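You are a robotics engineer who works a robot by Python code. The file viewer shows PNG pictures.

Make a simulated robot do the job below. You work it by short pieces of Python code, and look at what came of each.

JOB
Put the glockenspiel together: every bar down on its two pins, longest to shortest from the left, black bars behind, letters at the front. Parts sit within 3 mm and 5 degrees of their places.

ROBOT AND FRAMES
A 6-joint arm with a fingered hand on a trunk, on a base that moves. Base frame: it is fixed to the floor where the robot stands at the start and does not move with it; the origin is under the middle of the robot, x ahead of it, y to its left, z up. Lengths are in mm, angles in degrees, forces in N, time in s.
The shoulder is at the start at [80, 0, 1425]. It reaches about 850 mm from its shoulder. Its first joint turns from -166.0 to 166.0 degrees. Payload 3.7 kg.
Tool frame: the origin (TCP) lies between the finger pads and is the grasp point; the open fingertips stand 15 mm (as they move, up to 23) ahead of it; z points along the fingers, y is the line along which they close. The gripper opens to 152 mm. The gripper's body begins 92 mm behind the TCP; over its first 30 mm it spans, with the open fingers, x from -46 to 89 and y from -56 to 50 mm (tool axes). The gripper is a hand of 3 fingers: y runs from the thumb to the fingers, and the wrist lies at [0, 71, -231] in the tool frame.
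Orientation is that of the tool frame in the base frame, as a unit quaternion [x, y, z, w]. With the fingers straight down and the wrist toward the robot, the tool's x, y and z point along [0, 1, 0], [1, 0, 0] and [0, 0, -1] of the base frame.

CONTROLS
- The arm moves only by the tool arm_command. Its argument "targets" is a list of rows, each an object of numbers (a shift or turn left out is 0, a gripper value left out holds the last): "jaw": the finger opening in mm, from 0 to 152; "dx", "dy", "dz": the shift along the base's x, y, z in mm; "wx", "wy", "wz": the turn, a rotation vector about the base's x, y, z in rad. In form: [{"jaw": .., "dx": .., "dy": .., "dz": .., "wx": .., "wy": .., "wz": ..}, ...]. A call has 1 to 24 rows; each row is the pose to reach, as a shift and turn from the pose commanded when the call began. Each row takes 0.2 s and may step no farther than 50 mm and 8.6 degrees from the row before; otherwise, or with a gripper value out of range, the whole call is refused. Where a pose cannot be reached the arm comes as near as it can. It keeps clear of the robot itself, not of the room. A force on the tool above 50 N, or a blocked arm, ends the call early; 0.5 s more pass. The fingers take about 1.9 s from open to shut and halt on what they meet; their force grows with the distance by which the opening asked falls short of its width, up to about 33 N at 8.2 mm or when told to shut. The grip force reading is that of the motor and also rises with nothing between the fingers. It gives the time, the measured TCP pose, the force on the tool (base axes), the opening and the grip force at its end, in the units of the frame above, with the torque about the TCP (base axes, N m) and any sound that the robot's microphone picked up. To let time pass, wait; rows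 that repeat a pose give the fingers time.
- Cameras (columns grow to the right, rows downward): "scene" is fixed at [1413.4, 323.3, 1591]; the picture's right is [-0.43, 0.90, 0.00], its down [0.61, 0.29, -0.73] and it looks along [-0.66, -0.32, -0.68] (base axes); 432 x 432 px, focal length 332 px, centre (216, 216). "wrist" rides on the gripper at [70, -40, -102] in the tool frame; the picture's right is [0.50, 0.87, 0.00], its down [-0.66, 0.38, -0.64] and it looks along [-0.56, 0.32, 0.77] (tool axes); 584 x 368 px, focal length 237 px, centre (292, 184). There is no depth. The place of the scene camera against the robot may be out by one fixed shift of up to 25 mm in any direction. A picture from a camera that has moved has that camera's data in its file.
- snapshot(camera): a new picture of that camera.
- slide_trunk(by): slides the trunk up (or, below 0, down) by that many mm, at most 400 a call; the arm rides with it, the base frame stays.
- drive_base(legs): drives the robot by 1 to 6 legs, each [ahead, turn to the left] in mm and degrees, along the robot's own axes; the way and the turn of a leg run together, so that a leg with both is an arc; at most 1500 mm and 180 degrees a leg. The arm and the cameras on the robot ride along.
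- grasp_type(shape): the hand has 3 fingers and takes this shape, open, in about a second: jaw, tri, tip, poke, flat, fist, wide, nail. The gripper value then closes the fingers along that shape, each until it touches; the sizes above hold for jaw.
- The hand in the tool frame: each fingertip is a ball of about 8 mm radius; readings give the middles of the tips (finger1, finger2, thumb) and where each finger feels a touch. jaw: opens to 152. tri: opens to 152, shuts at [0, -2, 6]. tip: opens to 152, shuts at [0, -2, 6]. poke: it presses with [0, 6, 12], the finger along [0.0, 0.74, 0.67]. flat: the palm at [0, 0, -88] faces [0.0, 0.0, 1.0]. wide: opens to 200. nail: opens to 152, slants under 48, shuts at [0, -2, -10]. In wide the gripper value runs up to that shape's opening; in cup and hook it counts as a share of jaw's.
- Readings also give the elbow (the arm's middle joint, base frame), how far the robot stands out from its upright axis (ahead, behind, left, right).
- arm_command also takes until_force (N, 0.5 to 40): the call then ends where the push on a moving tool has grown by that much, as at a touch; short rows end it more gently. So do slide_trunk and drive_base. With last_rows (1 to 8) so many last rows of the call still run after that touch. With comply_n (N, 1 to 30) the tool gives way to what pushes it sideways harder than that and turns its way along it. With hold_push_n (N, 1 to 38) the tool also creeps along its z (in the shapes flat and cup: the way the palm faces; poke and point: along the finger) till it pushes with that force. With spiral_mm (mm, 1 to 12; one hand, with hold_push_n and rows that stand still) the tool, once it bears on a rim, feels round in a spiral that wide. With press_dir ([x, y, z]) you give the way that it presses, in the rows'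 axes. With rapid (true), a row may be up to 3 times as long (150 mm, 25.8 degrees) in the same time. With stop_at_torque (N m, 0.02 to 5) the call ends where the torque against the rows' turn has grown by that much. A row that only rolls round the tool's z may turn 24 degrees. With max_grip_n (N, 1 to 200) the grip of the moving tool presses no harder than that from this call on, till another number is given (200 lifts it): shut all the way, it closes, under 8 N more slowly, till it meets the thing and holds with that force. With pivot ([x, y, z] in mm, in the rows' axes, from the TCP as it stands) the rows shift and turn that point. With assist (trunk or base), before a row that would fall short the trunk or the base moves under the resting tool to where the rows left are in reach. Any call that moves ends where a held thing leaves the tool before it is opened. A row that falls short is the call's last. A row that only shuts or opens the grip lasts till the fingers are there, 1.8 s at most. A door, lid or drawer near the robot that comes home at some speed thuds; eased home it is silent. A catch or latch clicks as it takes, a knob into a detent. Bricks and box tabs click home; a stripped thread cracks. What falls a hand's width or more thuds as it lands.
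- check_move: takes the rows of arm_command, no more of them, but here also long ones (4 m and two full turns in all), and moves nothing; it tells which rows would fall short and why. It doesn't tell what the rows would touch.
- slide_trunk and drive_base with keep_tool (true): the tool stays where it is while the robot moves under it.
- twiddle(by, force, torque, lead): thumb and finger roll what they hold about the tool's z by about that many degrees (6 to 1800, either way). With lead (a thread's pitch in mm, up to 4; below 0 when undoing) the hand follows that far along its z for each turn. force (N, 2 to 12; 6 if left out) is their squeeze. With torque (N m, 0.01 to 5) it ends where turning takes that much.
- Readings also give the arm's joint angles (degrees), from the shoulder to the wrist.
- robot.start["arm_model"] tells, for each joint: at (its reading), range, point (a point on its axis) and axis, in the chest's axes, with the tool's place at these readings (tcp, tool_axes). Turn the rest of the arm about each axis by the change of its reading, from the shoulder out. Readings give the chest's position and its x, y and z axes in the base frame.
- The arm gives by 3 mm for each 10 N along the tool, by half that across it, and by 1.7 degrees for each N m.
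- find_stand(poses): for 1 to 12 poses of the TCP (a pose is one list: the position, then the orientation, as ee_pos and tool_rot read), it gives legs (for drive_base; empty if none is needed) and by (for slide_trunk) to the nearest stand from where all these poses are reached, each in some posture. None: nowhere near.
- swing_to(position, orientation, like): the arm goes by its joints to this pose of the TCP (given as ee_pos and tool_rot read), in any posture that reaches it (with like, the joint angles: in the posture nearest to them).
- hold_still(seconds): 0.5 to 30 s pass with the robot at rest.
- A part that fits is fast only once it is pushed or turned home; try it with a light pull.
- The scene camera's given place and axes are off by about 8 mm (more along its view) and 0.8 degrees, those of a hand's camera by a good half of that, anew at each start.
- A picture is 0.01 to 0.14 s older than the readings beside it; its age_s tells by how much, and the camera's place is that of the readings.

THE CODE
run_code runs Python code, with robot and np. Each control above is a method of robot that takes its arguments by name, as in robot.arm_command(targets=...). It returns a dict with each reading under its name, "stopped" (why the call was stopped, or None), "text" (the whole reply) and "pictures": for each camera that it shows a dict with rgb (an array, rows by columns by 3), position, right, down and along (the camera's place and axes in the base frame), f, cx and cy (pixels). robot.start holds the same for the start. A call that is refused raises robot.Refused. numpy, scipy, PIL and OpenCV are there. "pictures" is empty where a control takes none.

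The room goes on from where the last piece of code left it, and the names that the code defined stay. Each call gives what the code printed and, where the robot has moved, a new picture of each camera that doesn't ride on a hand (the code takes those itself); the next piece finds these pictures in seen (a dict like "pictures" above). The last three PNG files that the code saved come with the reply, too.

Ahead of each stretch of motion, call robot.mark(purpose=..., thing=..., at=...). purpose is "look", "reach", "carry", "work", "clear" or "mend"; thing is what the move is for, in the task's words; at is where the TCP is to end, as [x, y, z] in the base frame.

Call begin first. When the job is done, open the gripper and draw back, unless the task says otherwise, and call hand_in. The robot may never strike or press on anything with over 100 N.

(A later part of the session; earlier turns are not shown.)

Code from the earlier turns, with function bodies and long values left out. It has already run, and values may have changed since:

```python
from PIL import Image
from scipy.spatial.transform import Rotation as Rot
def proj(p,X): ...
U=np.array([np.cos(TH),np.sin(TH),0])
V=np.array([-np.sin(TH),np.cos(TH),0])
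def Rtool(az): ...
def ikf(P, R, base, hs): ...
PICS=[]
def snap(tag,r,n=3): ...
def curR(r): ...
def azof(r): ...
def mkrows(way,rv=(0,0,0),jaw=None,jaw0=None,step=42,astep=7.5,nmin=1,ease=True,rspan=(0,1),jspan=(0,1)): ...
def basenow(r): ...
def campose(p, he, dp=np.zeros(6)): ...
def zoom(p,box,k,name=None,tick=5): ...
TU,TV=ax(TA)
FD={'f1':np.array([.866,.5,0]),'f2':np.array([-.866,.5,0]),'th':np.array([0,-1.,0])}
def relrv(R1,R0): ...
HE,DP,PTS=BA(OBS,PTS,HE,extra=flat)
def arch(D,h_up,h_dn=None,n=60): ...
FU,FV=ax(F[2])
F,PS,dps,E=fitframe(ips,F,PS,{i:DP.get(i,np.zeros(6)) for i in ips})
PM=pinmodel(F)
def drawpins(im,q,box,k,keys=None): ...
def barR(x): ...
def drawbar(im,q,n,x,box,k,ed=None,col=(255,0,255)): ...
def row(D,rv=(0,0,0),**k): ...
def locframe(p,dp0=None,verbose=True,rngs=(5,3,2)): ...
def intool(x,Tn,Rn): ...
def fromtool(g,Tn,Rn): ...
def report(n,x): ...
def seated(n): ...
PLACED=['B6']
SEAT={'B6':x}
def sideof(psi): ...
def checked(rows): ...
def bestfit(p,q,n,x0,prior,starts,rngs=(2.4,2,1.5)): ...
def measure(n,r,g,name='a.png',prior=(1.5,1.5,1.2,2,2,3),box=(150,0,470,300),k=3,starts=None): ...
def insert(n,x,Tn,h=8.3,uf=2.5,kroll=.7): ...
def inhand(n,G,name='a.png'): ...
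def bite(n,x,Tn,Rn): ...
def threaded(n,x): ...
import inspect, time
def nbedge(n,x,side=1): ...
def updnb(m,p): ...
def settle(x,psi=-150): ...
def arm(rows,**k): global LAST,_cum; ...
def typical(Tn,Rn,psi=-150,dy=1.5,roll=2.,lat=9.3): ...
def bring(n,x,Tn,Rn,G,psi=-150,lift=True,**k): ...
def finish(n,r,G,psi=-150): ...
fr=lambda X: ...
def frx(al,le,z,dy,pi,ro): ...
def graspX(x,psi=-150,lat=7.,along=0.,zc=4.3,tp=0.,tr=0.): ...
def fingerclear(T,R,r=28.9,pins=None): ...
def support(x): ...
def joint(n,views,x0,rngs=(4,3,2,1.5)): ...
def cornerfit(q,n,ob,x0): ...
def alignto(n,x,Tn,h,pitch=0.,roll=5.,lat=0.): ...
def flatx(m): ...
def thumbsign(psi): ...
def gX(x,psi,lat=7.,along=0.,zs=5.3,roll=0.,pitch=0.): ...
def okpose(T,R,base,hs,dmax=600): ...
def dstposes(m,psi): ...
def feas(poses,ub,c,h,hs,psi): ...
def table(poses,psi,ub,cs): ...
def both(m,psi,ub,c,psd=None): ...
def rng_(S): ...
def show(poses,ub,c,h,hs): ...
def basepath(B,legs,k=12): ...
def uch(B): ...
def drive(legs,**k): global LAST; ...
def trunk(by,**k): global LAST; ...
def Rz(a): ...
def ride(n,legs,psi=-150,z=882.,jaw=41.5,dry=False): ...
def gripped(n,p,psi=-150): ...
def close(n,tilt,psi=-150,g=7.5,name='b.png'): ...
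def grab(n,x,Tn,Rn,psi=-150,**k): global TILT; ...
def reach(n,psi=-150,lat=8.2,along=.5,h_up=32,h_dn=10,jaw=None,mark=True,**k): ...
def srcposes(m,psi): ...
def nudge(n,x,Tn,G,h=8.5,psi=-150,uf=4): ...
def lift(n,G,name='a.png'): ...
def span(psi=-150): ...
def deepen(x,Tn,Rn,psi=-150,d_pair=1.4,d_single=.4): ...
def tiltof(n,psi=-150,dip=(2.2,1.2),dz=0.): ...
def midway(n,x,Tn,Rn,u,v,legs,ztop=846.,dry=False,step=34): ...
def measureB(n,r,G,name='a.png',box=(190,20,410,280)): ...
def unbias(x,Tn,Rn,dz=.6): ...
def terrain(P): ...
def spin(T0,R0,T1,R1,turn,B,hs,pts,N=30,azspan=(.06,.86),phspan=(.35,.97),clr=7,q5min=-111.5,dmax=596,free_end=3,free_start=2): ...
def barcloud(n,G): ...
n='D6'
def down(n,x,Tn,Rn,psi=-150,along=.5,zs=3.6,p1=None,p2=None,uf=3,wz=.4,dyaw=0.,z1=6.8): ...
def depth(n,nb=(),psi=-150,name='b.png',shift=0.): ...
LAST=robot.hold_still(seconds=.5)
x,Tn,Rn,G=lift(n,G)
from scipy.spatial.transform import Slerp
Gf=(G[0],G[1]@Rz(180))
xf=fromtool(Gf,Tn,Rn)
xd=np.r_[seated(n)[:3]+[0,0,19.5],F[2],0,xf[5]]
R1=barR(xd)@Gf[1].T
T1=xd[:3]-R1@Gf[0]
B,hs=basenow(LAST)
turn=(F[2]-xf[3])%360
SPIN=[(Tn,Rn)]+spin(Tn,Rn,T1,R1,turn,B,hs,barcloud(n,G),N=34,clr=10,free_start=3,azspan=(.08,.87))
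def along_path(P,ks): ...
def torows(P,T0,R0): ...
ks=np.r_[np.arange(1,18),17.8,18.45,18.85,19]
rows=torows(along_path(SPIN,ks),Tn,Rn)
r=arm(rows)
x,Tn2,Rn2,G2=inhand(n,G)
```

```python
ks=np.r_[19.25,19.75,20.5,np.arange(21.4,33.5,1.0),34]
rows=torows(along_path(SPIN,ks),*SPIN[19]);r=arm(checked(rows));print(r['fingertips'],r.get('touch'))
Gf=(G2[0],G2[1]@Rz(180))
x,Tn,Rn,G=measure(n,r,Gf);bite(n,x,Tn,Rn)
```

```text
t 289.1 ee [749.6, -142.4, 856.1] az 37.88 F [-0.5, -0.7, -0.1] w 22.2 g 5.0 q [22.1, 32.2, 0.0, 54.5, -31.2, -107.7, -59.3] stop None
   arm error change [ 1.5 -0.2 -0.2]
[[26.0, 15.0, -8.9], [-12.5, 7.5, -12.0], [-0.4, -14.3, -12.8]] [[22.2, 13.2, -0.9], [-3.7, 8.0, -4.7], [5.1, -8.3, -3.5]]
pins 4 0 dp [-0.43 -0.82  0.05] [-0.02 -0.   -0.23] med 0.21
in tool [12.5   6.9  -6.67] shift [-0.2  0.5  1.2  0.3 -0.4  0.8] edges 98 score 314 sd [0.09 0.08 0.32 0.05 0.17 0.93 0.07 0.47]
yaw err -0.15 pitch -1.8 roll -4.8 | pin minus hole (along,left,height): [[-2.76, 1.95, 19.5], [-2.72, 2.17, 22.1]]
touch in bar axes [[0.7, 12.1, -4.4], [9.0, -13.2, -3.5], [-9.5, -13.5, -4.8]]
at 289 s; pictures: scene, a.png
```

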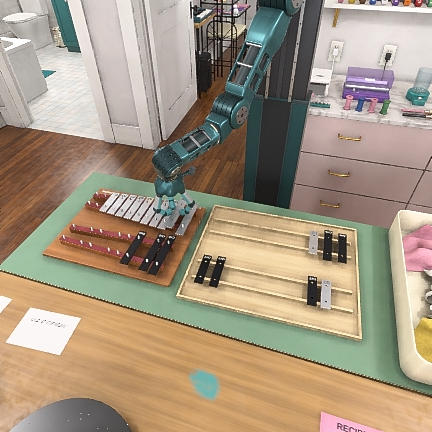

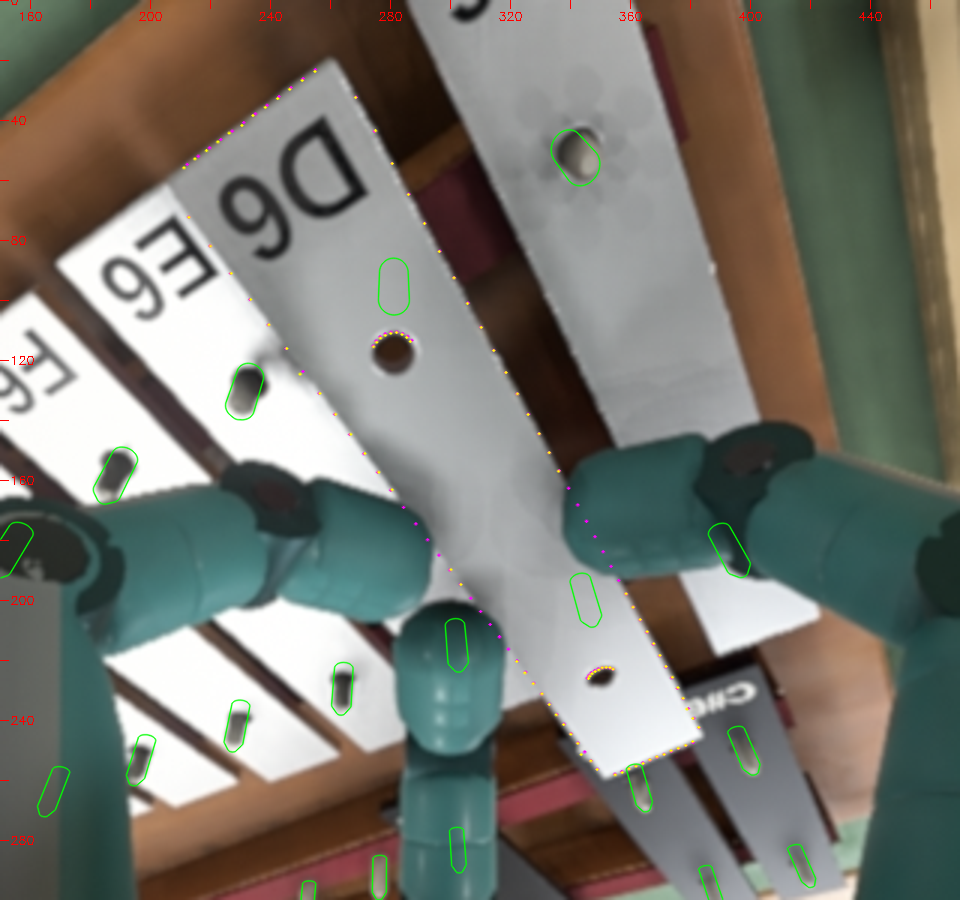

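```python
p=PICS[-1];dp=p['dp'];q=campose(p,HE,dp)
for m in['C6','E6','F6','G6','C#6']:
    sc,xx,ed,sd=bestfit(p,q,m,SEAT[m],(2,2,.5,1,.3,.5),[(0,0,0,0)],(3,2,1.5));d=xx-SEAT[m];d2=xx-seated(m);print(m,'vs seat',np.array([d[:3]@FU,d[:3]@FV,d[2],d[3]]).round(2),'vs nominal',np.array([d2[:3]@FU,d2[:3]@FV,d2[2],d2[3]]).round(2),len(ed),round(sc),sd[:3].round(2))
ims=[]
for k in[('C6',0),('E6',0),('F6',0),('F6',1),('G6',1),('D#6',0)]:
    u_,v_=proj(q,PM[k]+[0,0,9]);bx=(int(u_)-16,int(v_)-16,int(u_)+16,int(v_)+16);im=drawpins(zoom(p,bx,10,None,100),q,bx,10);ims.append(np.array(im)[:320,:320])
Image.fromarray(np.vstack([np.hstack(ims[:3]),np.hstack(ims[3:])])).save('a.png')
```

```text
C6 vs seat [-0.15  0.55  1.3  -0.39] vs nominal [-0.01  0.91  0.7   0.1 ] 62 232 [0.13 0.08 0.49]
E6 vs seat [-0.43  0.43  0.72 -0.41] vs nominal [-0.28  1.    0.27 -0.05] 67 194 [0.13 0.2  0.44]
F6 vs seat [-0.71  0.66  0.57 -0.38] vs nominal [-1.17  0.97  0.41 -0.3 ] 74 298 [0.12 0.21 0.32]
G6 vs seat [-0.58  0.59  0.56 -0.44] vs nominal [-0.09  0.85  0.17 -0.47] 80 307 [0.19 0.39 0.41]
C#6 vs seat [-2.85 -0.34  0.   -0.71] vs nominal [-1.91 -0.59  0.75 -0.32] 102 280 [0.92 0.12 0.49]
at 289 s; pictures: a.png
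```

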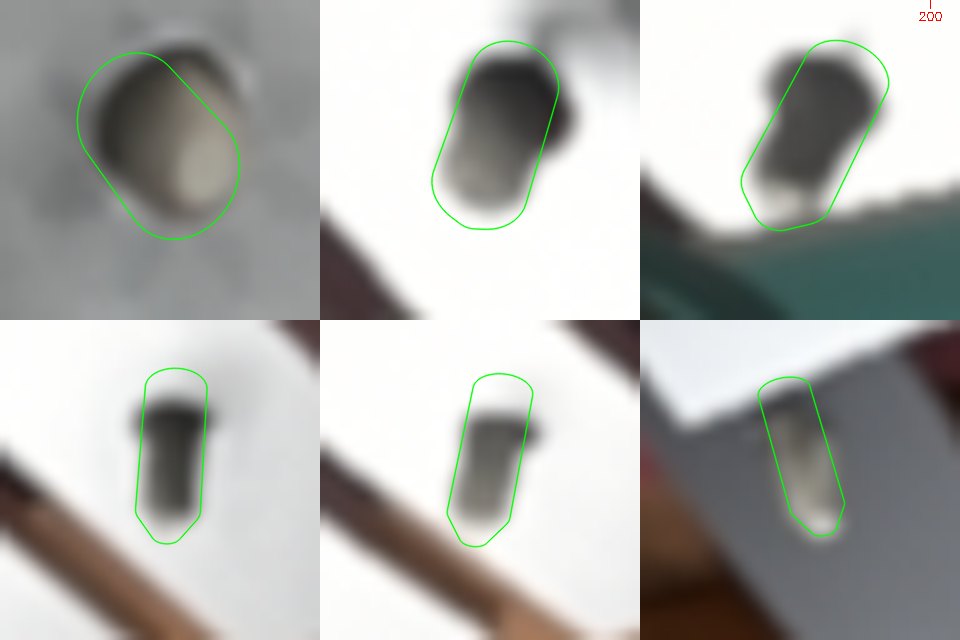

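```python
x1=x.copy();x1[:3]+=FU*.3-FV*.5;x1[3]+=.3;Tn1=Tn+FU*.3-FV*.5
r=insert(n,x1,Tn1,h=8.3,uf=3.2,kroll=0.)
x,Tn,Rn,G=measure(n,r,G);print('threaded',threaded(n,x))
```

```text
insert [ -3.5   2.  -12.5] [-0.3  1.8 -0.2]
t 290.7 ee [745.6, -139.9, 842.8] az 37.88 F [0.5, 0.4, -0.8] w 22.2 g 5.1 q [21.7, 33.6, 0.0, 48.6, -31.1, -105.5, -57.4] stop None
   arm error change [-0.5  0.5 -0.8]
[[22.1, 13.1, -1.1], [-3.7, 7.7, -3.6], [5.9, -8.3, -4.6]]
pins 3 0 dp [-0.43 -1.43  0.  ] [-0.01  0.01 -0.07] med 0.13
in tool [12.47  6.7  -6.78] shift [-0.1 -0.2  0.1 -0.1  0.1 -0.9] edges 96 score 357 sd [0.07 0.06 0.24 0.04 0.13 0.66 0.05 0.27]
yaw err -0.02 pitch -0.0 roll -5.6 | pin minus hole (along,left,height): [[1.02, -0.09, 7.8], [1.02, -0.07, 7.8]]
threaded True
at 291 s; pictures: scene, a.png
```

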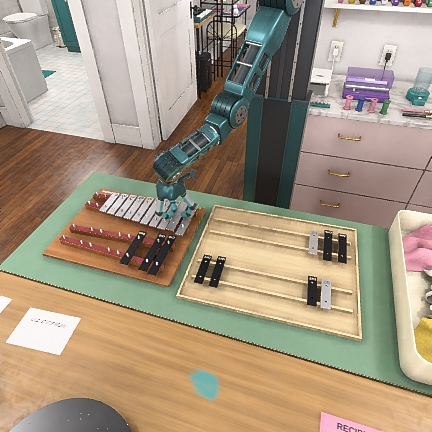

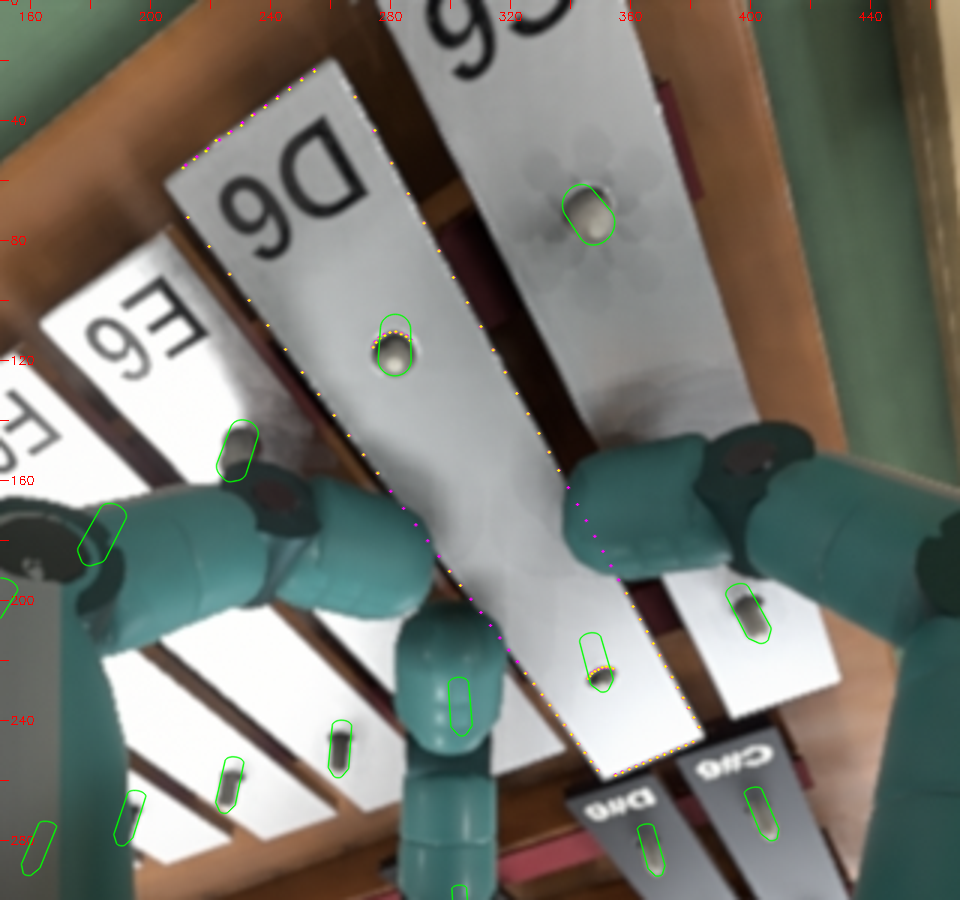

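```python
def release(n,name='a.png',box=(150,0,470,300),k=3,psi=-150,up=1.3,side=1.2,jaw=None):
    robot.mark(purpose='clear',thing='bar '+n,at=(np.array(LAST['ee_pos'])+[0,0,25]).round().tolist())
    rs=np.hypot(*np.array(LAST['fingertips'])[0 if psi in(-150,30) else 2,:2]);jaw=jaw or float(np.clip(2*(rs-7.5)-1,37,41))
    d=-FV*sideof(psi)*side+[0,0,up]
    r=arm([row(d*.4,jaw=jaw),row(d,jaw=jaw),row(d,jaw=jaw)],max_grip_n=200);print(jaw,r['fingertips'],r.get('touch'))
    p=snap('rel'+n,r);dp=locframe(p);p['dp']=dp;q=campose(p,HE,dp)
    sc,x,ed,sd=bestfit(p,q,n,seated(n),(1,1,3,1.5,3,5),[(0,0,0,0),(0,0,2,0),(0,0,4,0)],(3,2,1.5));print('SEATED?',n,'score',round(sc),end=' ');report(n,x)
    if name: Image.fromarray(drawbar(zoom(p,box,k,None,20),q,n,seated(n),box,k)).save(name)
    SEAT[n]=x;PLACED.append(n);globals()['JAWNOW']=jaw;return x
xs=release(n,psi=30,up=2.2,side=2.3,jaw=41.5)
```

```text
t 291.8 ee [742.8, -137.2, 845.9] az 37.88 F [-0.5, 0.5, 0.5] w 40.6 g 0.1 q [21.5, 33.0, 0.0, 50.3, -31.2, -106.6, -57.8] stop None
   arm error change [-2.5  0.4  0.9]
41.5 [[25.3, 15.0, -9.9], [-24.9, 15.0, -10.0], [0.5, -29.7, -9.8]] None
pins 4 0 dp [-0.51 -1.12 -0.25] [ 0.02  0.04 -0.08] med 0.17
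SEATED? D6 score 379 yaw err 0.07 pitch -0.0 roll 0.7 | pin minus hole (along,left,height): [[1.87, -0.11, 0.7], [1.87, -0.2, 0.7]]
at 292 s; pictures: scene, a.png
```

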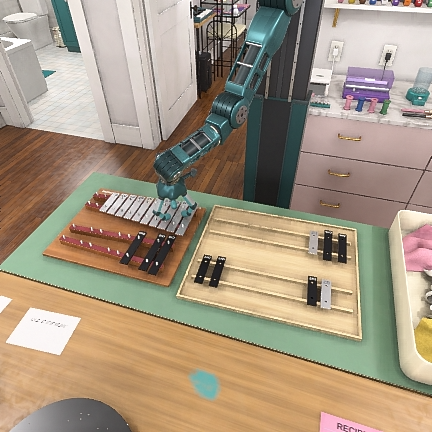

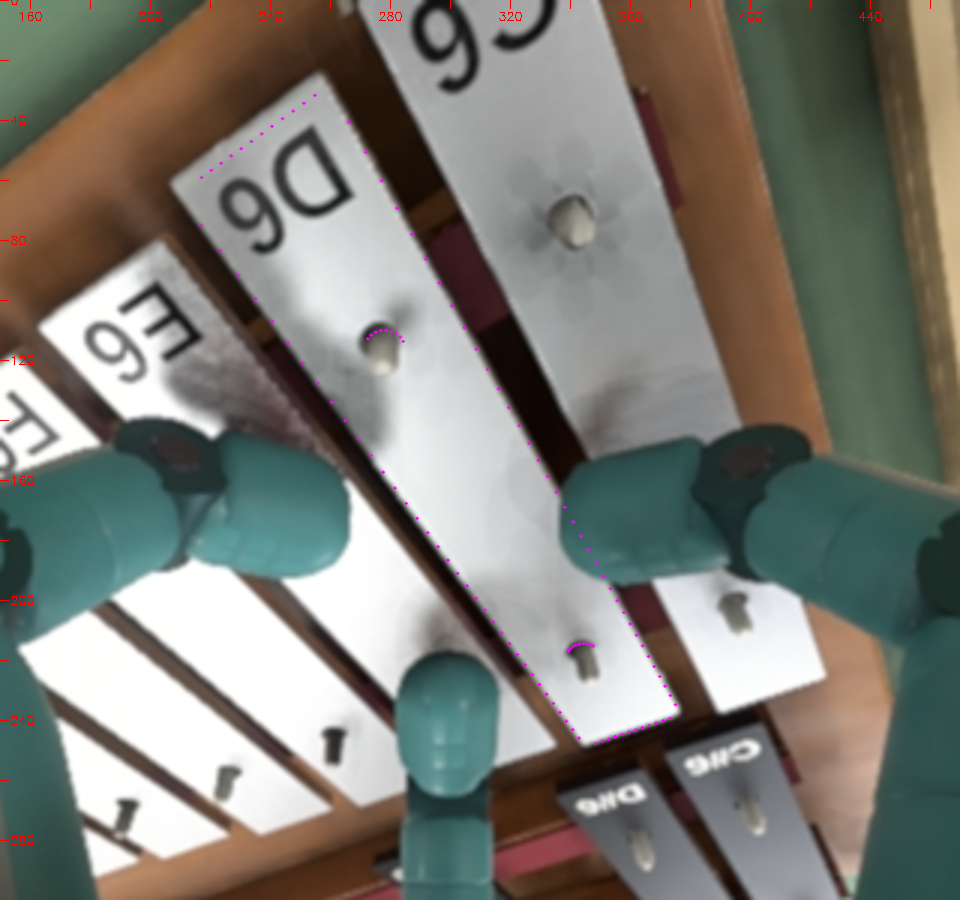

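```python
def srcposes(m,psi):
    x=flatx(m);return [gX(x,psi,zs=19),gX(x,psi,zs=3.5,roll=1.8,pitch=1.6),gX(x,psi,zs=30,roll=1.8,pitch=1.6)]
def dstposes(m,psi):
    x=seated(m);return [gX(x,psi,lat=10,zs=13,roll=1.5,pitch=0),gX(x,psi,lat=10,zs=40,roll=1.5,pitch=0)]
B,hs=basenow(LAST);print(uch(B))
for hs in(1235,1255):
    print('hs',hs)
    print(' F7 src',show(srcposes('F7',-150),268,-17,56,hs))
    for st in[(270,-35,-25),(270,-42,-25),(270,-42,-15)]: print(' F7 dst',st,show(dstposes('F7',-150),*st,hs))
    for c in(-35,-42,-50): print(' G7 src',c,show(srcposes('G7',-150),270,c,56,hs))
    for st in[(270,-80,-20),(270,-90,-10),(270,-90,0)]: print(' G7 dst',st,show(dstposes('G7',-150),*st,hs))
    for c in(-80,-90,-100): print(' F#7 src',c,show(srcposes('F#7',-150),270,c,56,hs))
    for st in[(272,-215,-12),(272,-230,-12),(272,-245,0),(272,-245,-8)]:
        print(' R',st,'F#7 dst',show(dstposes('F#7',-150)[:1],*st,hs),'C#7 src',show(srcposes('C#7',-150)[1:],*st,hs))
        for m in('G#6','A#6'): print('      ',m,'src',show(srcposes(m,-90)[1:],*st,hs),'dst',show(dstposes(m,-90),*st,hs))
```

```text
[268.  -17.7  -4.1]
hs 1235
 F7 src d385 q5 -92 q6 171.1 elb(431,916) | d398 q5 -91 q6 170.8 elb(430,915) | d387 q5 -96 q6 171.3 elb(443,921)
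 F7 dst (270, -35, -25) d591 q5 -92 q6 96.2 elb(506,1079) | d584 q5 -96 q6 99.6 elb(506,1081)
 F7 dst (270, -42, -25) d585 q5 -94 q6 98.0 elb(504,1068) | d579 q5 -98 q6 101.2 elb(505,1071)
 F7 dst (270, -42, -15) d594 q5 -92 q6 94.8 elb(509,1085) | d587 q5 -96 q6 98.4 elb(509,1086)
 G7 src -35 d562 q5 -66 q6 168.5 elb(573,1029) | d574 q5 -63 q6 168.3 elb(578,1037) | d566 q5 -68 q6 169.0 elb(580,1040)
 G7 src -42 d565 q5 -65 q6 169.2 elb(574,1031) | d577 q5 -62 q6 169.0 elb(579,1041) | d569 q5 -67 q6 169.6 elb(581,1043)
 G7 src -50 d567 q5 -64 q6 169.9 elb(574,1035) | d579 q5 -61 q6 169.8 elb(580,1045) | d572 q5 -67 q6 170.3 elb(581,1047)
 G7 dst (270, -80, -20) d584 q5 -94 q6 98.0 elb(505,1066) | d577 q5 -98 q6 101.3 elb(506,1070)
 G7 dst (270, -90, -10) d585 q5 -94 q6 97.4 elb(507,1068) | d578 q5 -98 q6 100.7 elb(508,1071)
 G7 dst (270, -90, 0) d596 q5 -91 q6 93.7 elb(510,1090) | d589 q5 -96 q6 97.4 elb(510,1090)
 F#7 src -80 d565 q5 -65 q6 167.2 elb(574,1032) | d577 q5 -62 q6 167.0 elb(579,1041) | d569 q5 -68 q6 167.7 elb(581,1044)
 F#7 src -90 d568 q5 -64 q6 168.1 elb(575,1036) | d581 q5 -61 q6 167.9 elb(581,1046) | d573 q5 -66 q6 168.5 elb(582,1048)
 F#7 src -100 d572 q5 -63 q6 169.0 elb(576,1041) | d584 q5 -60 q6 168.8 elb(582,1052) | d576 q5 -65 q6 169.4 elb(583,1054)
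 R (272, -215, -12) F#7 dst d593 q5 -78 q6 112.6 elb(599,1084) C#7 src d534 q5 -73 q6 165.6 elb(583,993) | d526 q5 -78 q6 166.3 elb(588,999)
       G#6 src d554 q5 -74 q6 136.6 elb(524,1010) | d545 q5 -78 q6 138.9 elb(526,1014) dst d589 q5 -110 q6 79.0 elb(630,1073) | d582 q5 -114 q6 82.9 elb(632,1076)
       A#6 src d585 q5 -64 q6 135.9 elb(532,1051) | d577 q5 -69 q6 138.6 elb(533,1052) dst d601 q5 -106 q6 72.3 elb(637,1103) | d594 q5 -112 q6 76.9 elb(635,1099)
 R (272, -230, -12) F#7 dst d585 q5 -81 q6 115.7 elb(595,1067) C#7 src d539 q5 -72 q6 167.1 elb(585,997) | d530 q5 -77 q6 167.7 elb(589,1003)
       G#6 src d565 q5 -71 q6 136.2 elb(526,1022) | d556 q5 -76 q6 138.7 elb(528,1026) dst d584 q5 -110 q6 81.6 elb(628,1064) | d577 q5 -114 q6 85.3 elb(630,1067)
       A#6 src d596 q5 -60 q6 134.2 elb(537,1074) | d588 q5 -65 q6 137.5 elb(536,1071) dst d595 q5 -108 q6 75.8 elb(633,1086) | d588 q5 -113 q6 79.9 elb(633,1086)
 R (272, -245, 0) F#7 dst d584 q5 -81 q6 115.6 elb(596,1066) C#7 src d537 q5 -72 q6 167.0 elb(585,995) | d528 q5 -77 q6 167.6 elb(590,1001)
       G#6 src d562 q5 -72 q6 136.6 elb(527,1019) | d554 q5 -76 q6 138.9 elb(529,1023) dst d583 q5 -111 q6 81.7 elb(629,1062) | d576 q5 -114 q6 85.4 elb(631,1066)
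       A#6 src d594 q5 -61 q6 134.8 elb(536,1068) | d586 q5 -66 q6 138.0 elb(536,1067) dst d594 q5 -109 q6 76.0 elb(633,1084) | d587 q5 -113 q6 80.0 elb(634,1085)
 R (272, -245, -8) F#7 dst d579 q5 -82 q6 117.5 elb(594,1057) C#7 src d541 q5 -72 q6 168.0 elb(586,999) | d532 q5 -76 q6 168.6 elb(590,1005)
       G#6 src d571 q5 -70 q6 136.1 elb(529,1030) | d562 q5 -74 q6 138.5 elb(530,1033) dst d580 q5 -111 q6 83.3 elb(627,1057) | d573 q5 -114 q6 87.0 elb(629,1061)
       A#6 src d603 q5 -55 q6 132.3 elb(541,1094) | d595 q5 -62 q6 136.6 elb(538,1085) dst d590 q5 -110 q6 78.0 elb(631,1076) | d584 q5 -114 q6 81.9 elb(632,1078)
hs 1255
 F7 src d394 q5 -88 q6 170.6 elb(422,932) | d408 q5 -87 q6 170.3 elb(422,932) | d395 q5 -92 q6 170.9 elb(433,937)
 F7 dst (270, -35, -25) d597 q5 -88 q6 93.1 elb(507,1102) | d589 q5 -93 q6 97.1 elb(506,1099)
 F7 dst (270, -42, -25) d591 q5 -90 q6 95.2 elb(505,1089) | d583 q5 -95 q6 98.8 elb(505,1089)
 F7 dst (270, -42, -15) d599 q5 -88 q6 91.5 elb(510,1109) | d592 q5 -93 q6 95.8 elb(509,1104)
 G7 src -35 d569 q5 -62 q6 167.9 elb(571,1046) | d581 q5 -59 q6 167.8 elb(578,1057) | d572 q5 -64 q6 168.5 elb(578,1058)
 G7 src -42 d571 q5 -61 q6 168.6 elb(572,1049) | d583 q5 -58 q6 168.5 elb(579,1061) | d575 q5 -64 q6 169.2 elb(579,1061)
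 G7 src -50 d574 q5 -60 q6 169.4 elb(573,1053) | d586 q5 -57 q6 169.3 elb(580,1065) | d577 q5 -63 q6 169.9 elb(580,1065)
 G7 dst (270, -80, -20) d590 q5 -91 q6 95.3 elb(505,1086) | d582 q5 -95 q6 98.9 elb(505,1087)
 G7 dst (270, -90, -10) d591 q5 -91 q6 94.6 elb(507,1088) | d583 q5 -96 q6 98.3 elb(507,1088)
 G7 dst (270, -90, 0) d601 q5 -87 q6 90.1 elb(512,1116) | d594 q5 -92 q6 94.7 elb(510,1110)
 F#7 src -80 d571 q5 -61 q6 166.5 elb(573,1050) | d584 q5 -58 q6 166.3 elb(579,1061) | d575 q5 -64 q6 167.1 elb(579,1061)
 F#7 src -90 d575 q5 -60 q6 167.4 elb(574,1055) | d587 q5 -57 q6 167.2 elb(581,1067) | d578 q5 -63 q6 168.1 elb(581,1067)
 F#7 src -100 d578 q5 -59 q6 168.4 elb(576,1060) | d591 q5 -55 q6 168.2 elb(583,1074) | d582 q5 -61 q6 169.0 elb(582,1072)
 R (272, -215, -12) F#7 dst d599 q5 -74 q6 109.5 elb(600,1107) C#7 src d542 q5 -69 q6 165.0 elb(580,1010) | d532 q5 -74 q6 165.8 elb(584,1015)
       G#6 src d561 q5 -71 q6 134.6 elb(522,1028) | d552 q5 -75 q6 137.2 elb(524,1031) dst d595 q5 -106 q6 75.8 elb(631,1095) | d587 q5 -111 q6 80.1 elb(631,1094)
       A#6 src d592 q5 -60 q6 133.3 elb(533,1073) | d583 q5 -66 q6 136.6 elb(532,1071) dst d606 q5 -99 q6 66.2 elb(645,1146) | d599 q5 -108 q6 73.6 elb(636,1121)
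 R (272, -230, -12) F#7 dst d590 q5 -77 q6 113.2 elb(595,1087) C#7 src d546 q5 -68 q6 166.5 elb(582,1014) | d537 q5 -73 q6 167.2 elb(586,1018)
       G#6 src d572 q5 -68 q6 134.2 elb(526,1041) | d562 q5 -72 q6 136.9 elb(527,1043) dst d590 q5 -107 q6 78.6 elb(628,1084) | d582 q5 -111 q6 82.6 elb(629,1084)
       A#6 src d603 q5 -54 q6 130.3 elb(540,1104) | d594 q5 -61 q6 135.1 elb(536,1092) dst d601 q5 -104 q6 72.2 elb(635,1111) | d593 q5 -110 q6 77.0 elb(633,1106)
 R (272, -245, 0) F#7 dst d590 q5 -77 q6 113.1 elb(596,1086) C#7 src d544 q5 -69 q6 166.5 elb(582,1012) | d534 q5 -74 q6 167.2 elb(586,1017)
       G#6 src d569 q5 -68 q6 134.5 elb(526,1038) | d560 q5 -73 q6 137.2 elb(527,1040) dst d589 q5 -107 q6 78.7 elb(629,1082) | d581 q5 -112 q6 82.7 elb(629,1083)
       A#6 src d600 q5 -55 q6 131.4 elb(539,1096) | d592 q5 -62 q6 135.7 elb(536,1087) dst d600 q5 -105 q6 72.4 elb(635,1109) | d592 q5 -110 q6 77.1 elb(633,1104)
 R (272, -245, -8) F#7 dst d585 q5 -79 q6 115.2 elb(593,1076) C#7 src d548 q5 -68 q6 167.6 elb(583,1016) | d539 q5 -73 q6 168.2 elb(587,1020)
       G#6 src d578 q5 -66 q6 133.9 elb(528,1049) | d569 q5 -71 q6 136.7 elb(529,1050) dst d586 q5 -108 q6 80.4 elb(627,1077) | d578 q5 -112 q6 84.3 elb(628,1078)
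       A#6 src d609 q5 None q6 None elb(0,0) | d601 q5 -57 q6 133.6 elb(540,1110) dst d596 q5 -106 q6 74.7 elb(632,1099) | d588 q5 -111 q6 79.0 elb(631,1096)
at 292 s; pictures: none, as the robot has not moved
```

```python
n='F7';B,hs=basenow(LAST);Tn,Rn=np.array(LAST['ee_pos']),curR(LAST)
T1,_=gX(flatx(n),-150,8.2,.5,zs=50);T1=T1-V*25;R1=Rtool(-100.)
cloud=np.array([e*r_+[0,0,z_] for e in FD.values() for r_,z_ in((23,-1.),(33,-1.5),(52,-9))])
def terrain(P):
    v=P@V;f=np.clip((-v-150)/30,0,1);return 826+f*f*(3-2*f)*27
P=spin(Tn,Rn,T1,R1,-100-azof(LAST),B,hs,cloud,N=24,azspan=(.09,1.),phspan=(.09,1.),clr=14,free_start=3,free_end=1,q5min=-111,dmax=590)
rows=torows(P,Tn,Rn);print(robot.check_move(targets=rows)['text'])
legs=[[0,60.2]];print([(round(o[1]),o[0].round().astype(int).tolist()) for b in basepath(B,legs,3) for o in [ikf(T1,R1,b,hs)]]);print(show(srcposes(n,-150),268,-17.7,56,hs))
```

```text
bulge [0, 6, 18, 31, 40, 44, 42, 36, 28, 19, 10, 3, 0]
lean [0.0, 4.8, 13.5, 23.1, 30.2, 31.7, 28.4, 22.7, 16.2, 10.1, 5.0, 1.6, 0.0]
d [576, 554, 525, 495, 473, 463, 464, 469, 474, 476, 476, 475, 474]
q5 [-107, -109, -109, -111, -111, -111, -110, -105, -97, -88, -79, -75, -74] min -111.1
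u,v,z [(712, -252, 846), (718, -254, 862), (728, -250, 874), (739, -222, 880), (750, -170, 879), (756, -100, 874), (753, -26, 870), (745, 41, 867), (731, 100, 865), (716, 144, 864), (707, 168, 863), (702, 177, 864), (699, 179, 864)]
clear [-7, 8, 17, 18, 14, 28, 29, 34, 34, 34, 36, 38, 39]
max step 37.6 8.9
every row is in reach
fingertips at the last pose, as now bent (base frame): [[686.0, 265.0, 874.0], [636.0, 274.0, 874.0], [668.0, 313.0, 874.0]]
[(469, [-2, 8, 0, 93, 32, -77, 127]), (473, [22, 9, 0, 92, 34, -79, 123]), (485, [46, 12, 0, 88, 35, -80, 119])]
d488 q5 -56 q6 165.7 elb(389,1076) | d504 q5 -54 q6 166.3 elb(398,1079) | d485 q5 -60 q6 167.2 elb(396,1078)
at 292 s; pictures: scene
```

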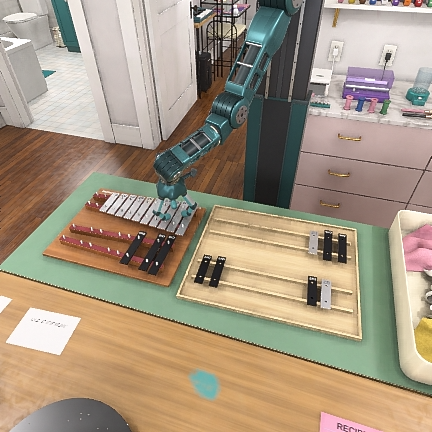

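```python
src=inspect.getsource(spin).replace('b*.01,ta*.12','b*wb,ta*wt').replace('free_start=2)','free_start=2,wb=.01,wt=.12)').replace('dd(b,1)*.8','dd(b,1)*.5');exec(src)
R1=Rtool(-88.)
P=spin(Tn,Rn,T1,R1,-88-azof(LAST),B,hs,cloud,N=24,azspan=(.09,1.),phspan=(.12,1.),clr=12,free_start=3,free_end=1,q5min=-111.5,dmax=592,wb=.01,wt=.7)
rows=torows(P,Tn,Rn);print(robot.check_move(targets=rows)['text'])
print([(round(o[1]),o[0].round().astype(int).tolist()) for b in basepath(B,legs,3) for o in [ikf(T1,R1,b,hs)]])
```

```text
bulge [0, 10, 30, 54, 75, 87, 84, 72, 56, 37, 20, 7, 0]
lean [0.0, 0.1, 0.9, 3.1, 6.1, 7.3, 4.9, 2.0, 0.3, -0.2, -0.2, -0.1, 0.0]
d [576, 577, 584, 591, 592, 592, 592, 583, 564, 538, 514, 495, 483]
q5 [-107, -108, -108, -109, -112, -112, -111, -109, -104, -96, -87, -81, -81] min -111.8
u,v,z [(712, -252, 846), (722, -256, 859), (739, -259, 868), (760, -241, 871), (783, -198, 867), (799, -132, 856), (798, -53, 848), (784, 21, 844), (762, 86, 843), (736, 136, 846), (717, 165, 851), (705, 177, 857), (699, 179, 864)]
clear [-7, 7, 16, 18, 12, 15, 20, 18, 18, 21, 26, 32, 39]
max step 40.0 7.4
every row is in reach
fingertips at the last pose, as now bent (base frame): [[689.0, 270.0, 874.0], [639.0, 268.0, 874.0], [662.0, 313.0, 874.0]]
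[(479, [-1, 11, 0, 90, 36, -83, 115]), (483, [24, 11, 0, 89, 37, -86, 112]), (495, [47, 14, 0, 85, 38, -87, 108])]
at 292 s; pictures: scene
```

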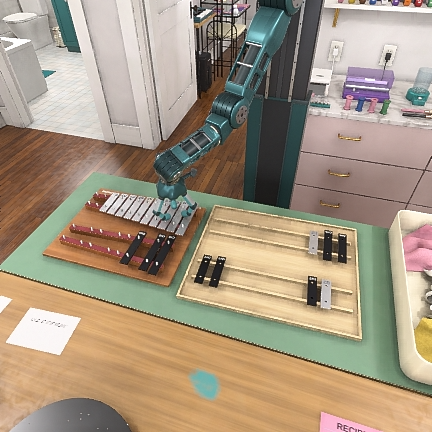

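```python
P2=[(np.r_[T[:2],848.] if i>=11 else T,R) for i,(T,R) in enumerate(P)]
rows=checked(torows(P2,Tn,Rn))
robot.mark(purpose='reach',thing='bar F7',at=gX(flatx(n),-150)[0].round().tolist())
r=arm(rows,max_grip_n=200)
if not r['stopped']: r=drive(legs,keep_tool=True)
if not r['stopped']:
    x,Tn,Rn=reach(n,h_up=0,mark=False);updnb('G#6',PICS[-1]);print(nbedge(n,x))
```

```text
t 296.8 ee [663.9, 285.3, 846.8] az -87.59 F [-0.1, -0.7, 1.0] w 40.8 g 0.0 q [-24.9, 11.8, 0.0, 84.8, 35.5, -78.2, 115.8] stop None
   arm error change [ 1.9 -0.6 -1.2]
t 306.0 ee [661.1, 289.8, 847.7] az -87.14 F [-0.6, -0.5, -0.6] w 40.8 g 0.1 q [47.4, 14.7, 0.0, 80.6, 38.4, -84.3, 105.6] stop None
   stand [268.1 -17.7  57. ] hs 1409.9 None
t 308.4 ee [655.5, 312.2, 832.7] az -139.44 F [0.7, -0.8, -0.1] w 40.8 g 0.0 q [37.0, 8.1, 0.0, 86.5, 9.1, -55.7, 166.0] stop None
   arm error change [-2.6  1.6 -0.6]
[[25.3, 15.0, -9.9], [-24.9, 15.0, -10.0], [0.5, -29.7, -9.8]]
F7 seen minus map [-1.42 -0.59 -0.56 -0.34 -0.    0.  ] edges 101 score 322 med 0.4
 neighbour G#6 [ 1.5 -1.2  0.2 -1.1  0.   0. ] score 101 sd [0.21 0.33 0.57 0.11]
(array([31.73682004, 31.70699852, 31.67717699]), 'G#6')
at 308 s; pictures: scene, a.png
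```

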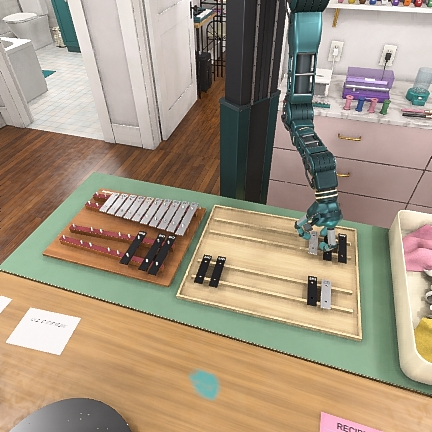

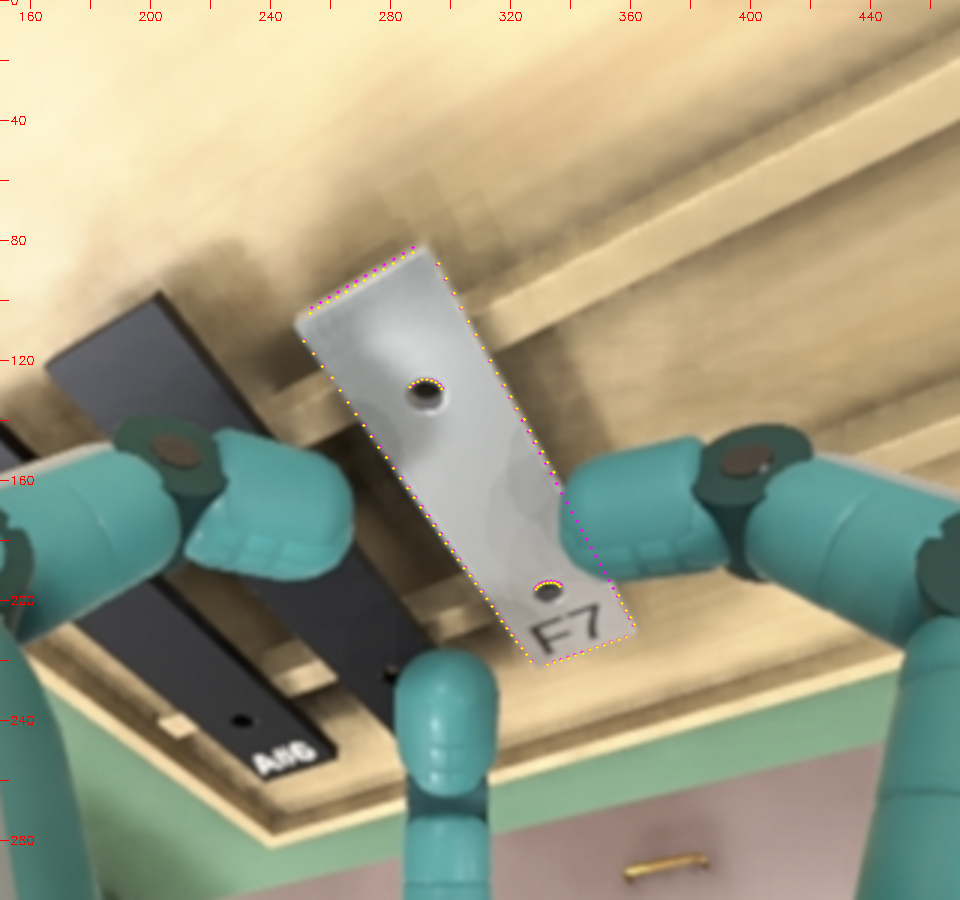

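```python
r=down(n,x,Tn,Rn,along=.5,p1=22.9,p2=18.8,zs=3.7)
x,Tn,Rn=depth(n,shift=-2)
```

```text
edge 31.7 pair 22.9 18.8 single -21.2 -25.3 other edge 60.0
t 310.1 ee [658.6, 305.1, 817.7] az -139.8 F [0.6, -0.3, -0.7] w 40.8 g 0.0 q [38.0, 7.8, 0.0, 83.7, 9.7, -52.4, 164.5] stop None
   arm error change [ 1.5 -1.3  0. ]
descend [  1.6  -5.8 -15. ] [ 0.  -0.3 -0.3]
tips [[1.1, -26.4, 3.4], [-24.0, 17.1, 3.3], [27.4, 17.4, 3.3]] touch []
  F7 moved [ 1.2 -2.5  0.  -0.3  0.  -0. ] score 295 z sd 0.26 bias 0.3 ball height 4.5
  tips [[0.4, -23.8, 4.6], [-24.8, 19.6, 4.5], [26.6, 20.1, 4.5]]
at 310 s; pictures: scene, b.png
```

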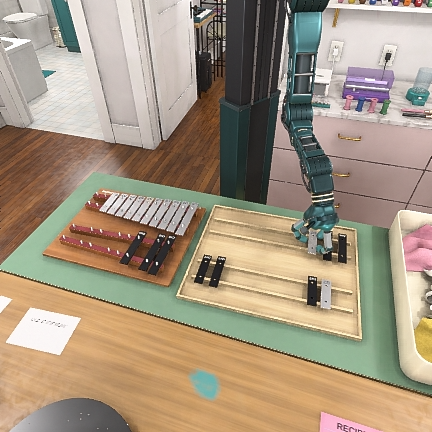

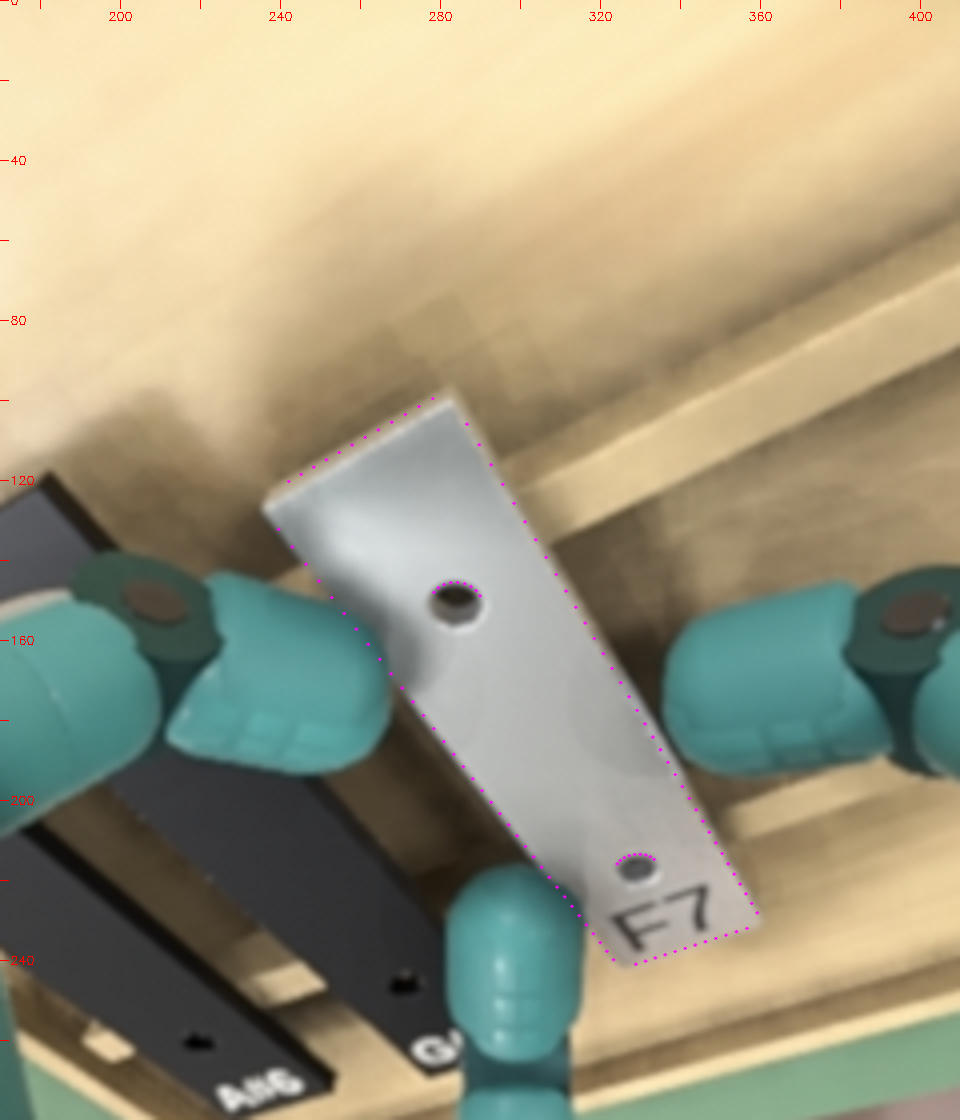

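```python
x,Tn,Rn,G=close(n,tiltof(n,dip=(1.3,1.6),dz=.5));print(LAST.get('touch'))
```

```text
t 311.6 ee [659.0, 306.2, 819.2] az -139.8 F [0.4, 0.1, 2.2] w 30.6 g 7.6 q [37.4, 9.1, 0.0, 82.4, 8.6, -54.0, 165.5] stop None
   arm error change [0.6 1.4 2.6]
tips [[1.8, -20.6, 4.7], [-15.6, 16.5, 5.5], [20.9, 18.5, 5.5]] touch [[0.1, -14.8, -0.2], [-13.0, 10.1, -2.3], [18.5, 10.9, -2.1]]
[[23.8, 13.6, -9.3], [-17.0, 10.0, -10.4], [-0.3, -22.5, -11.3]]
gripped: moved by [ 0.2 -3.   0.5  2.2 -0.5  0.3] score 255 in tool [ 8.   5.8 -5.6]
touch in bar axes [[-0.8, -11.8, -0.9], [-13.0, 13.6, -3.0], [18.5, 13.2, -3.0]]
[[18.0, 12.0, -4.4], [-10.2, 10.7, -2.5], [5.0, -16.9, -3.5]]
at 312 s; pictures: scene, b.png
```

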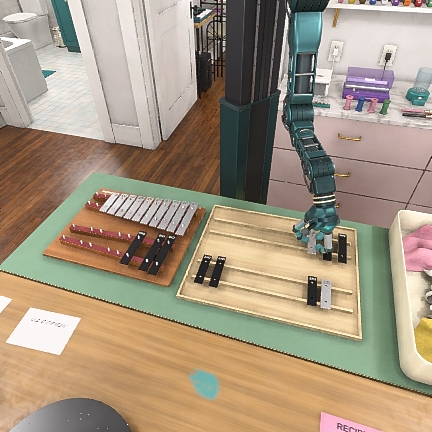

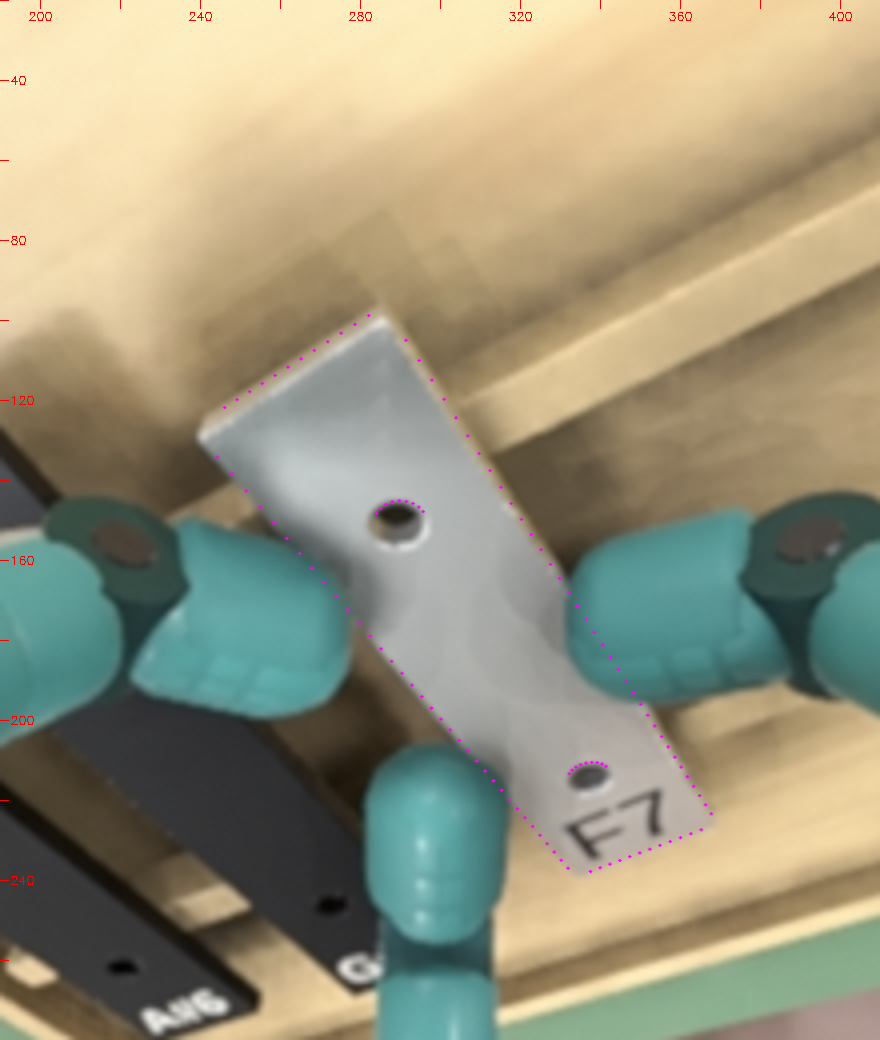

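```python
def midway(n,x,Tn,Rn,u,v,legs,ztop=846.,dry=False,step=34,lift=True,hs2=None):
    xd=np.r_[(TU*u+TV*v)[:2],ztop,F[2],x[4],x[5]];Rd=barR(xd)@barR(x).T;T=xd[:3]+Rd@(Tn-x[:3]);R=Rd@Rn
    B,hs=basenow(LAST);path=[B]+basepath(B,legs,4)
    res=[ikf(T,R,b,hs) for b in path]+([ikf(T,R,path[-1],hs2)] if hs2 else []);print('d',[round(o[1]) for o in res],'q5',[round(o[0][5]) for o in res],'q6',[round(o[0][6]) for o in res],'elbow',[(round(o[2]@U),round(o[2][2])) for o in res[::2]+res[-1:]])
    print('stands',[uch(b).tolist() for b in path[::2]])
    assert all(okpose(T,R,b,hs) is not None for b in path) and (not hs2 or okpose(T,R,path[-1],hs2) is not None)
    l=7. if lift else 0.;D=T-Tn-[0,0,l];rows=[row([0,0,2.5]),row([0,0,7.])] if lift else []
    for w_ in mkrows(arch(D,max(D[2],0)+4,0),Rot.from_matrix(Rd).as_rotvec(),step=step,rspan=(.15,.85)): w_['dz']+=l;rows.append(w_)
    checked(rows)
    if dry: return
    robot.mark(purpose='carry',thing='bar '+n,at=(seated(n)[:3]+[0,8,4]).round().tolist())
    r=arm(rows);print(r['fingertips'],r.get('touch'));return r
legs=[[-40,-35],[33,-47]]
r=midway(n,x,Tn,Rn,712,-30,legs,hs2=1235)
if not r['stopped']: x,Tn,Rn,G=inhand(n,G)
```

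```text
d [491, 485, 482, 482, 483, 474, 467, 463, 462, 356] q5 [-68, -67, -66, -65, -64, -64, -64, -63, -62, -99] q6 [134, 137, 139, 142, 145, 147, 150, 153, 157, 166] elbow [(401, 1080), (396, 1077), (393, 1077), (392, 1072), (394, 1071), (450, 910)]
stands [[267.8, -17.7, 56.9], [254.5, -32.6, 39.4], [237.4, -42.8, 21.9], [253.5, -39.9, -1.6], [269.5, -43.6, -25.1]]
t 314.2 ee [706.6, 96.1, 837.8] az -143.9 F [-0.1, 0.9, -0.1] w 29.4 g 8.1 q [72.0, 9.8, 0.0, 85.8, 26.6, -67.4, 133.6] stop None
   arm error change [-1.1 -2.9 -2.6]
[[24.7, 13.6, -9.0], [-15.5, 8.7, -11.5], [0.0, -20.0, -12.4]] [[16.6, 14.8, -1.3], [-8.3, 10.4, -3.3], [5.3, -14.1, -4.1]]
[708.2  85.3 844.3   7.8   0.9   4.5] [ 9.6  5.9 -5.7] 241 {'s+': -0.23, 'e+': -0.74, 'h+': -0.35, 's-': -0.18, 'e-': -0.2, 'h-': 0.36}
touch in bar axes [[-4.6, -10.8, -3.4], [-12.5, 13.3, -3.7], [15.5, 13.0, -3.1]]
at 314 s; pictures: scene, a.png
```

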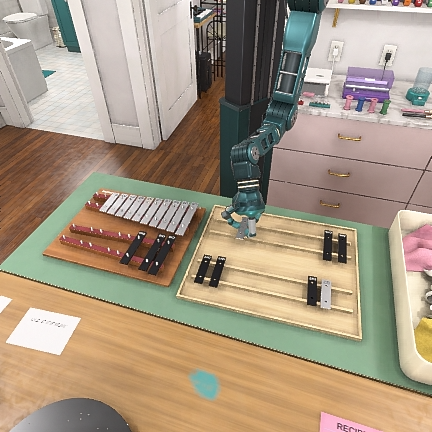

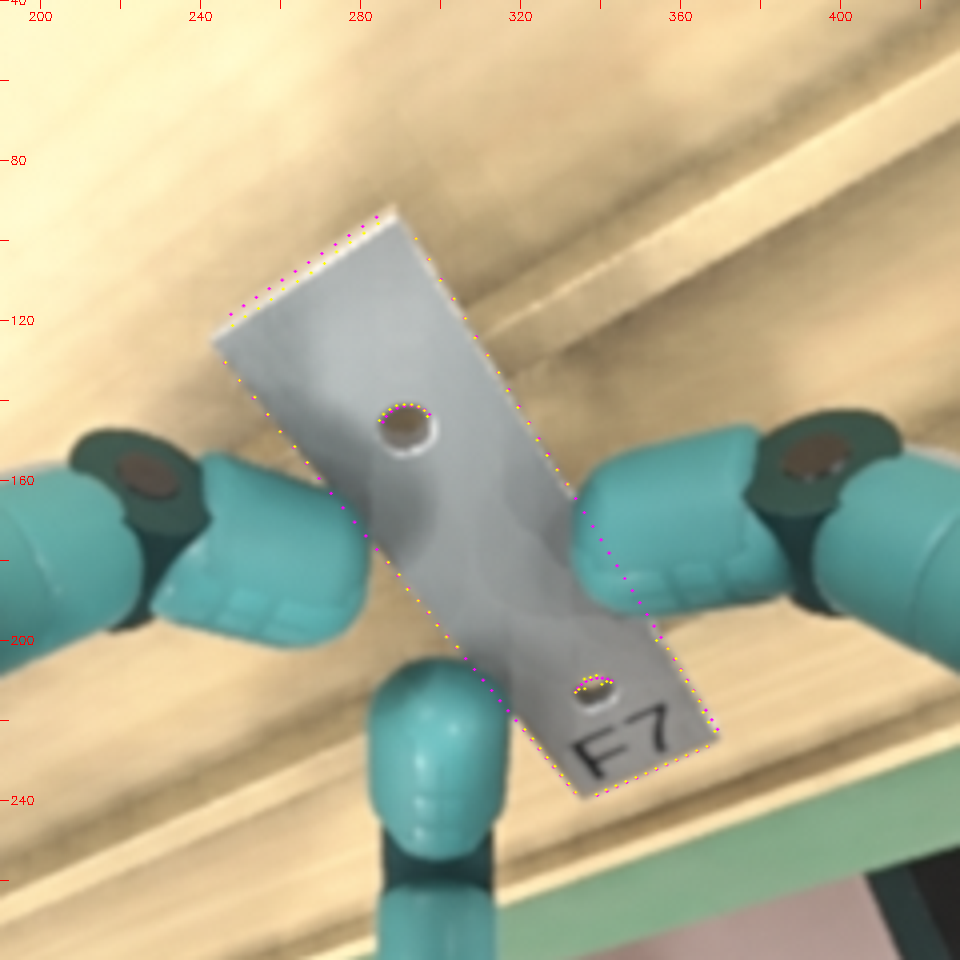

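```python
r=drive(legs,keep_tool=True)
if not r['stopped']: r=trunk(1235-basenow(LAST)[1],keep_tool=True)
print(r['fingertips']);x,Tn,Rn,G=inhand(n,G)
print(show(dstposes(n,-150),*uch(basenow(LAST)[0]),basenow(LAST)[1]))
```

```text
t 326.4 ee [704.7, 104.9, 838.8] az -143.14 F [-0.2, 0.0, -1.0] w 29.4 g 7.7 q [-31.7, 3.0, 0.0, 94.7, 13.6, -61.9, 156.9] stop None
   stand [269.2 -41.9 -24.2] hs 1411.0 [[17.0, 16.1, -1.5], [-8.4, 10.2, -3.4], [5.2, -14.5, -5.0]]
t 329.4 ee [704.2, 107.3, 839.5] az -143.14 F [0.3, -0.3, -0.4] w 29.4 g 7.8 q [-31.7, 12.5, 0.0, 123.0, 12.2, -98.9, 165.3] stop None
   hs 1235.9 [[17.4, 16.5, -1.1], [-7.3, 9.1, -3.8], [4.7, -14.1, -4.2]]
[[24.7, 13.6, -9.0], [-15.5, 8.7, -11.5], [0.0, -20.0, -12.4]]
[706.   95.6 845.8   9.1   1.8   5.7] [ 9.7  6.1 -5.7] 257 {'s+': -0.21, 'e+': -0.53, 'h+': -0.44, 's-': -0.15, 'e-': -0.26, 'h-': -0.36}
touch in bar axes [[-5.6, -12.1, -3.2], [-10.6, 13.3, -3.6], [15.5, 13.6, -3.1]]
d586 q5 -94 q6 97.6 elb(505,1070) | d579 q5 -98 q6 100.9 elb(506,1073)
at 329 s; pictures: scene, a.png
```

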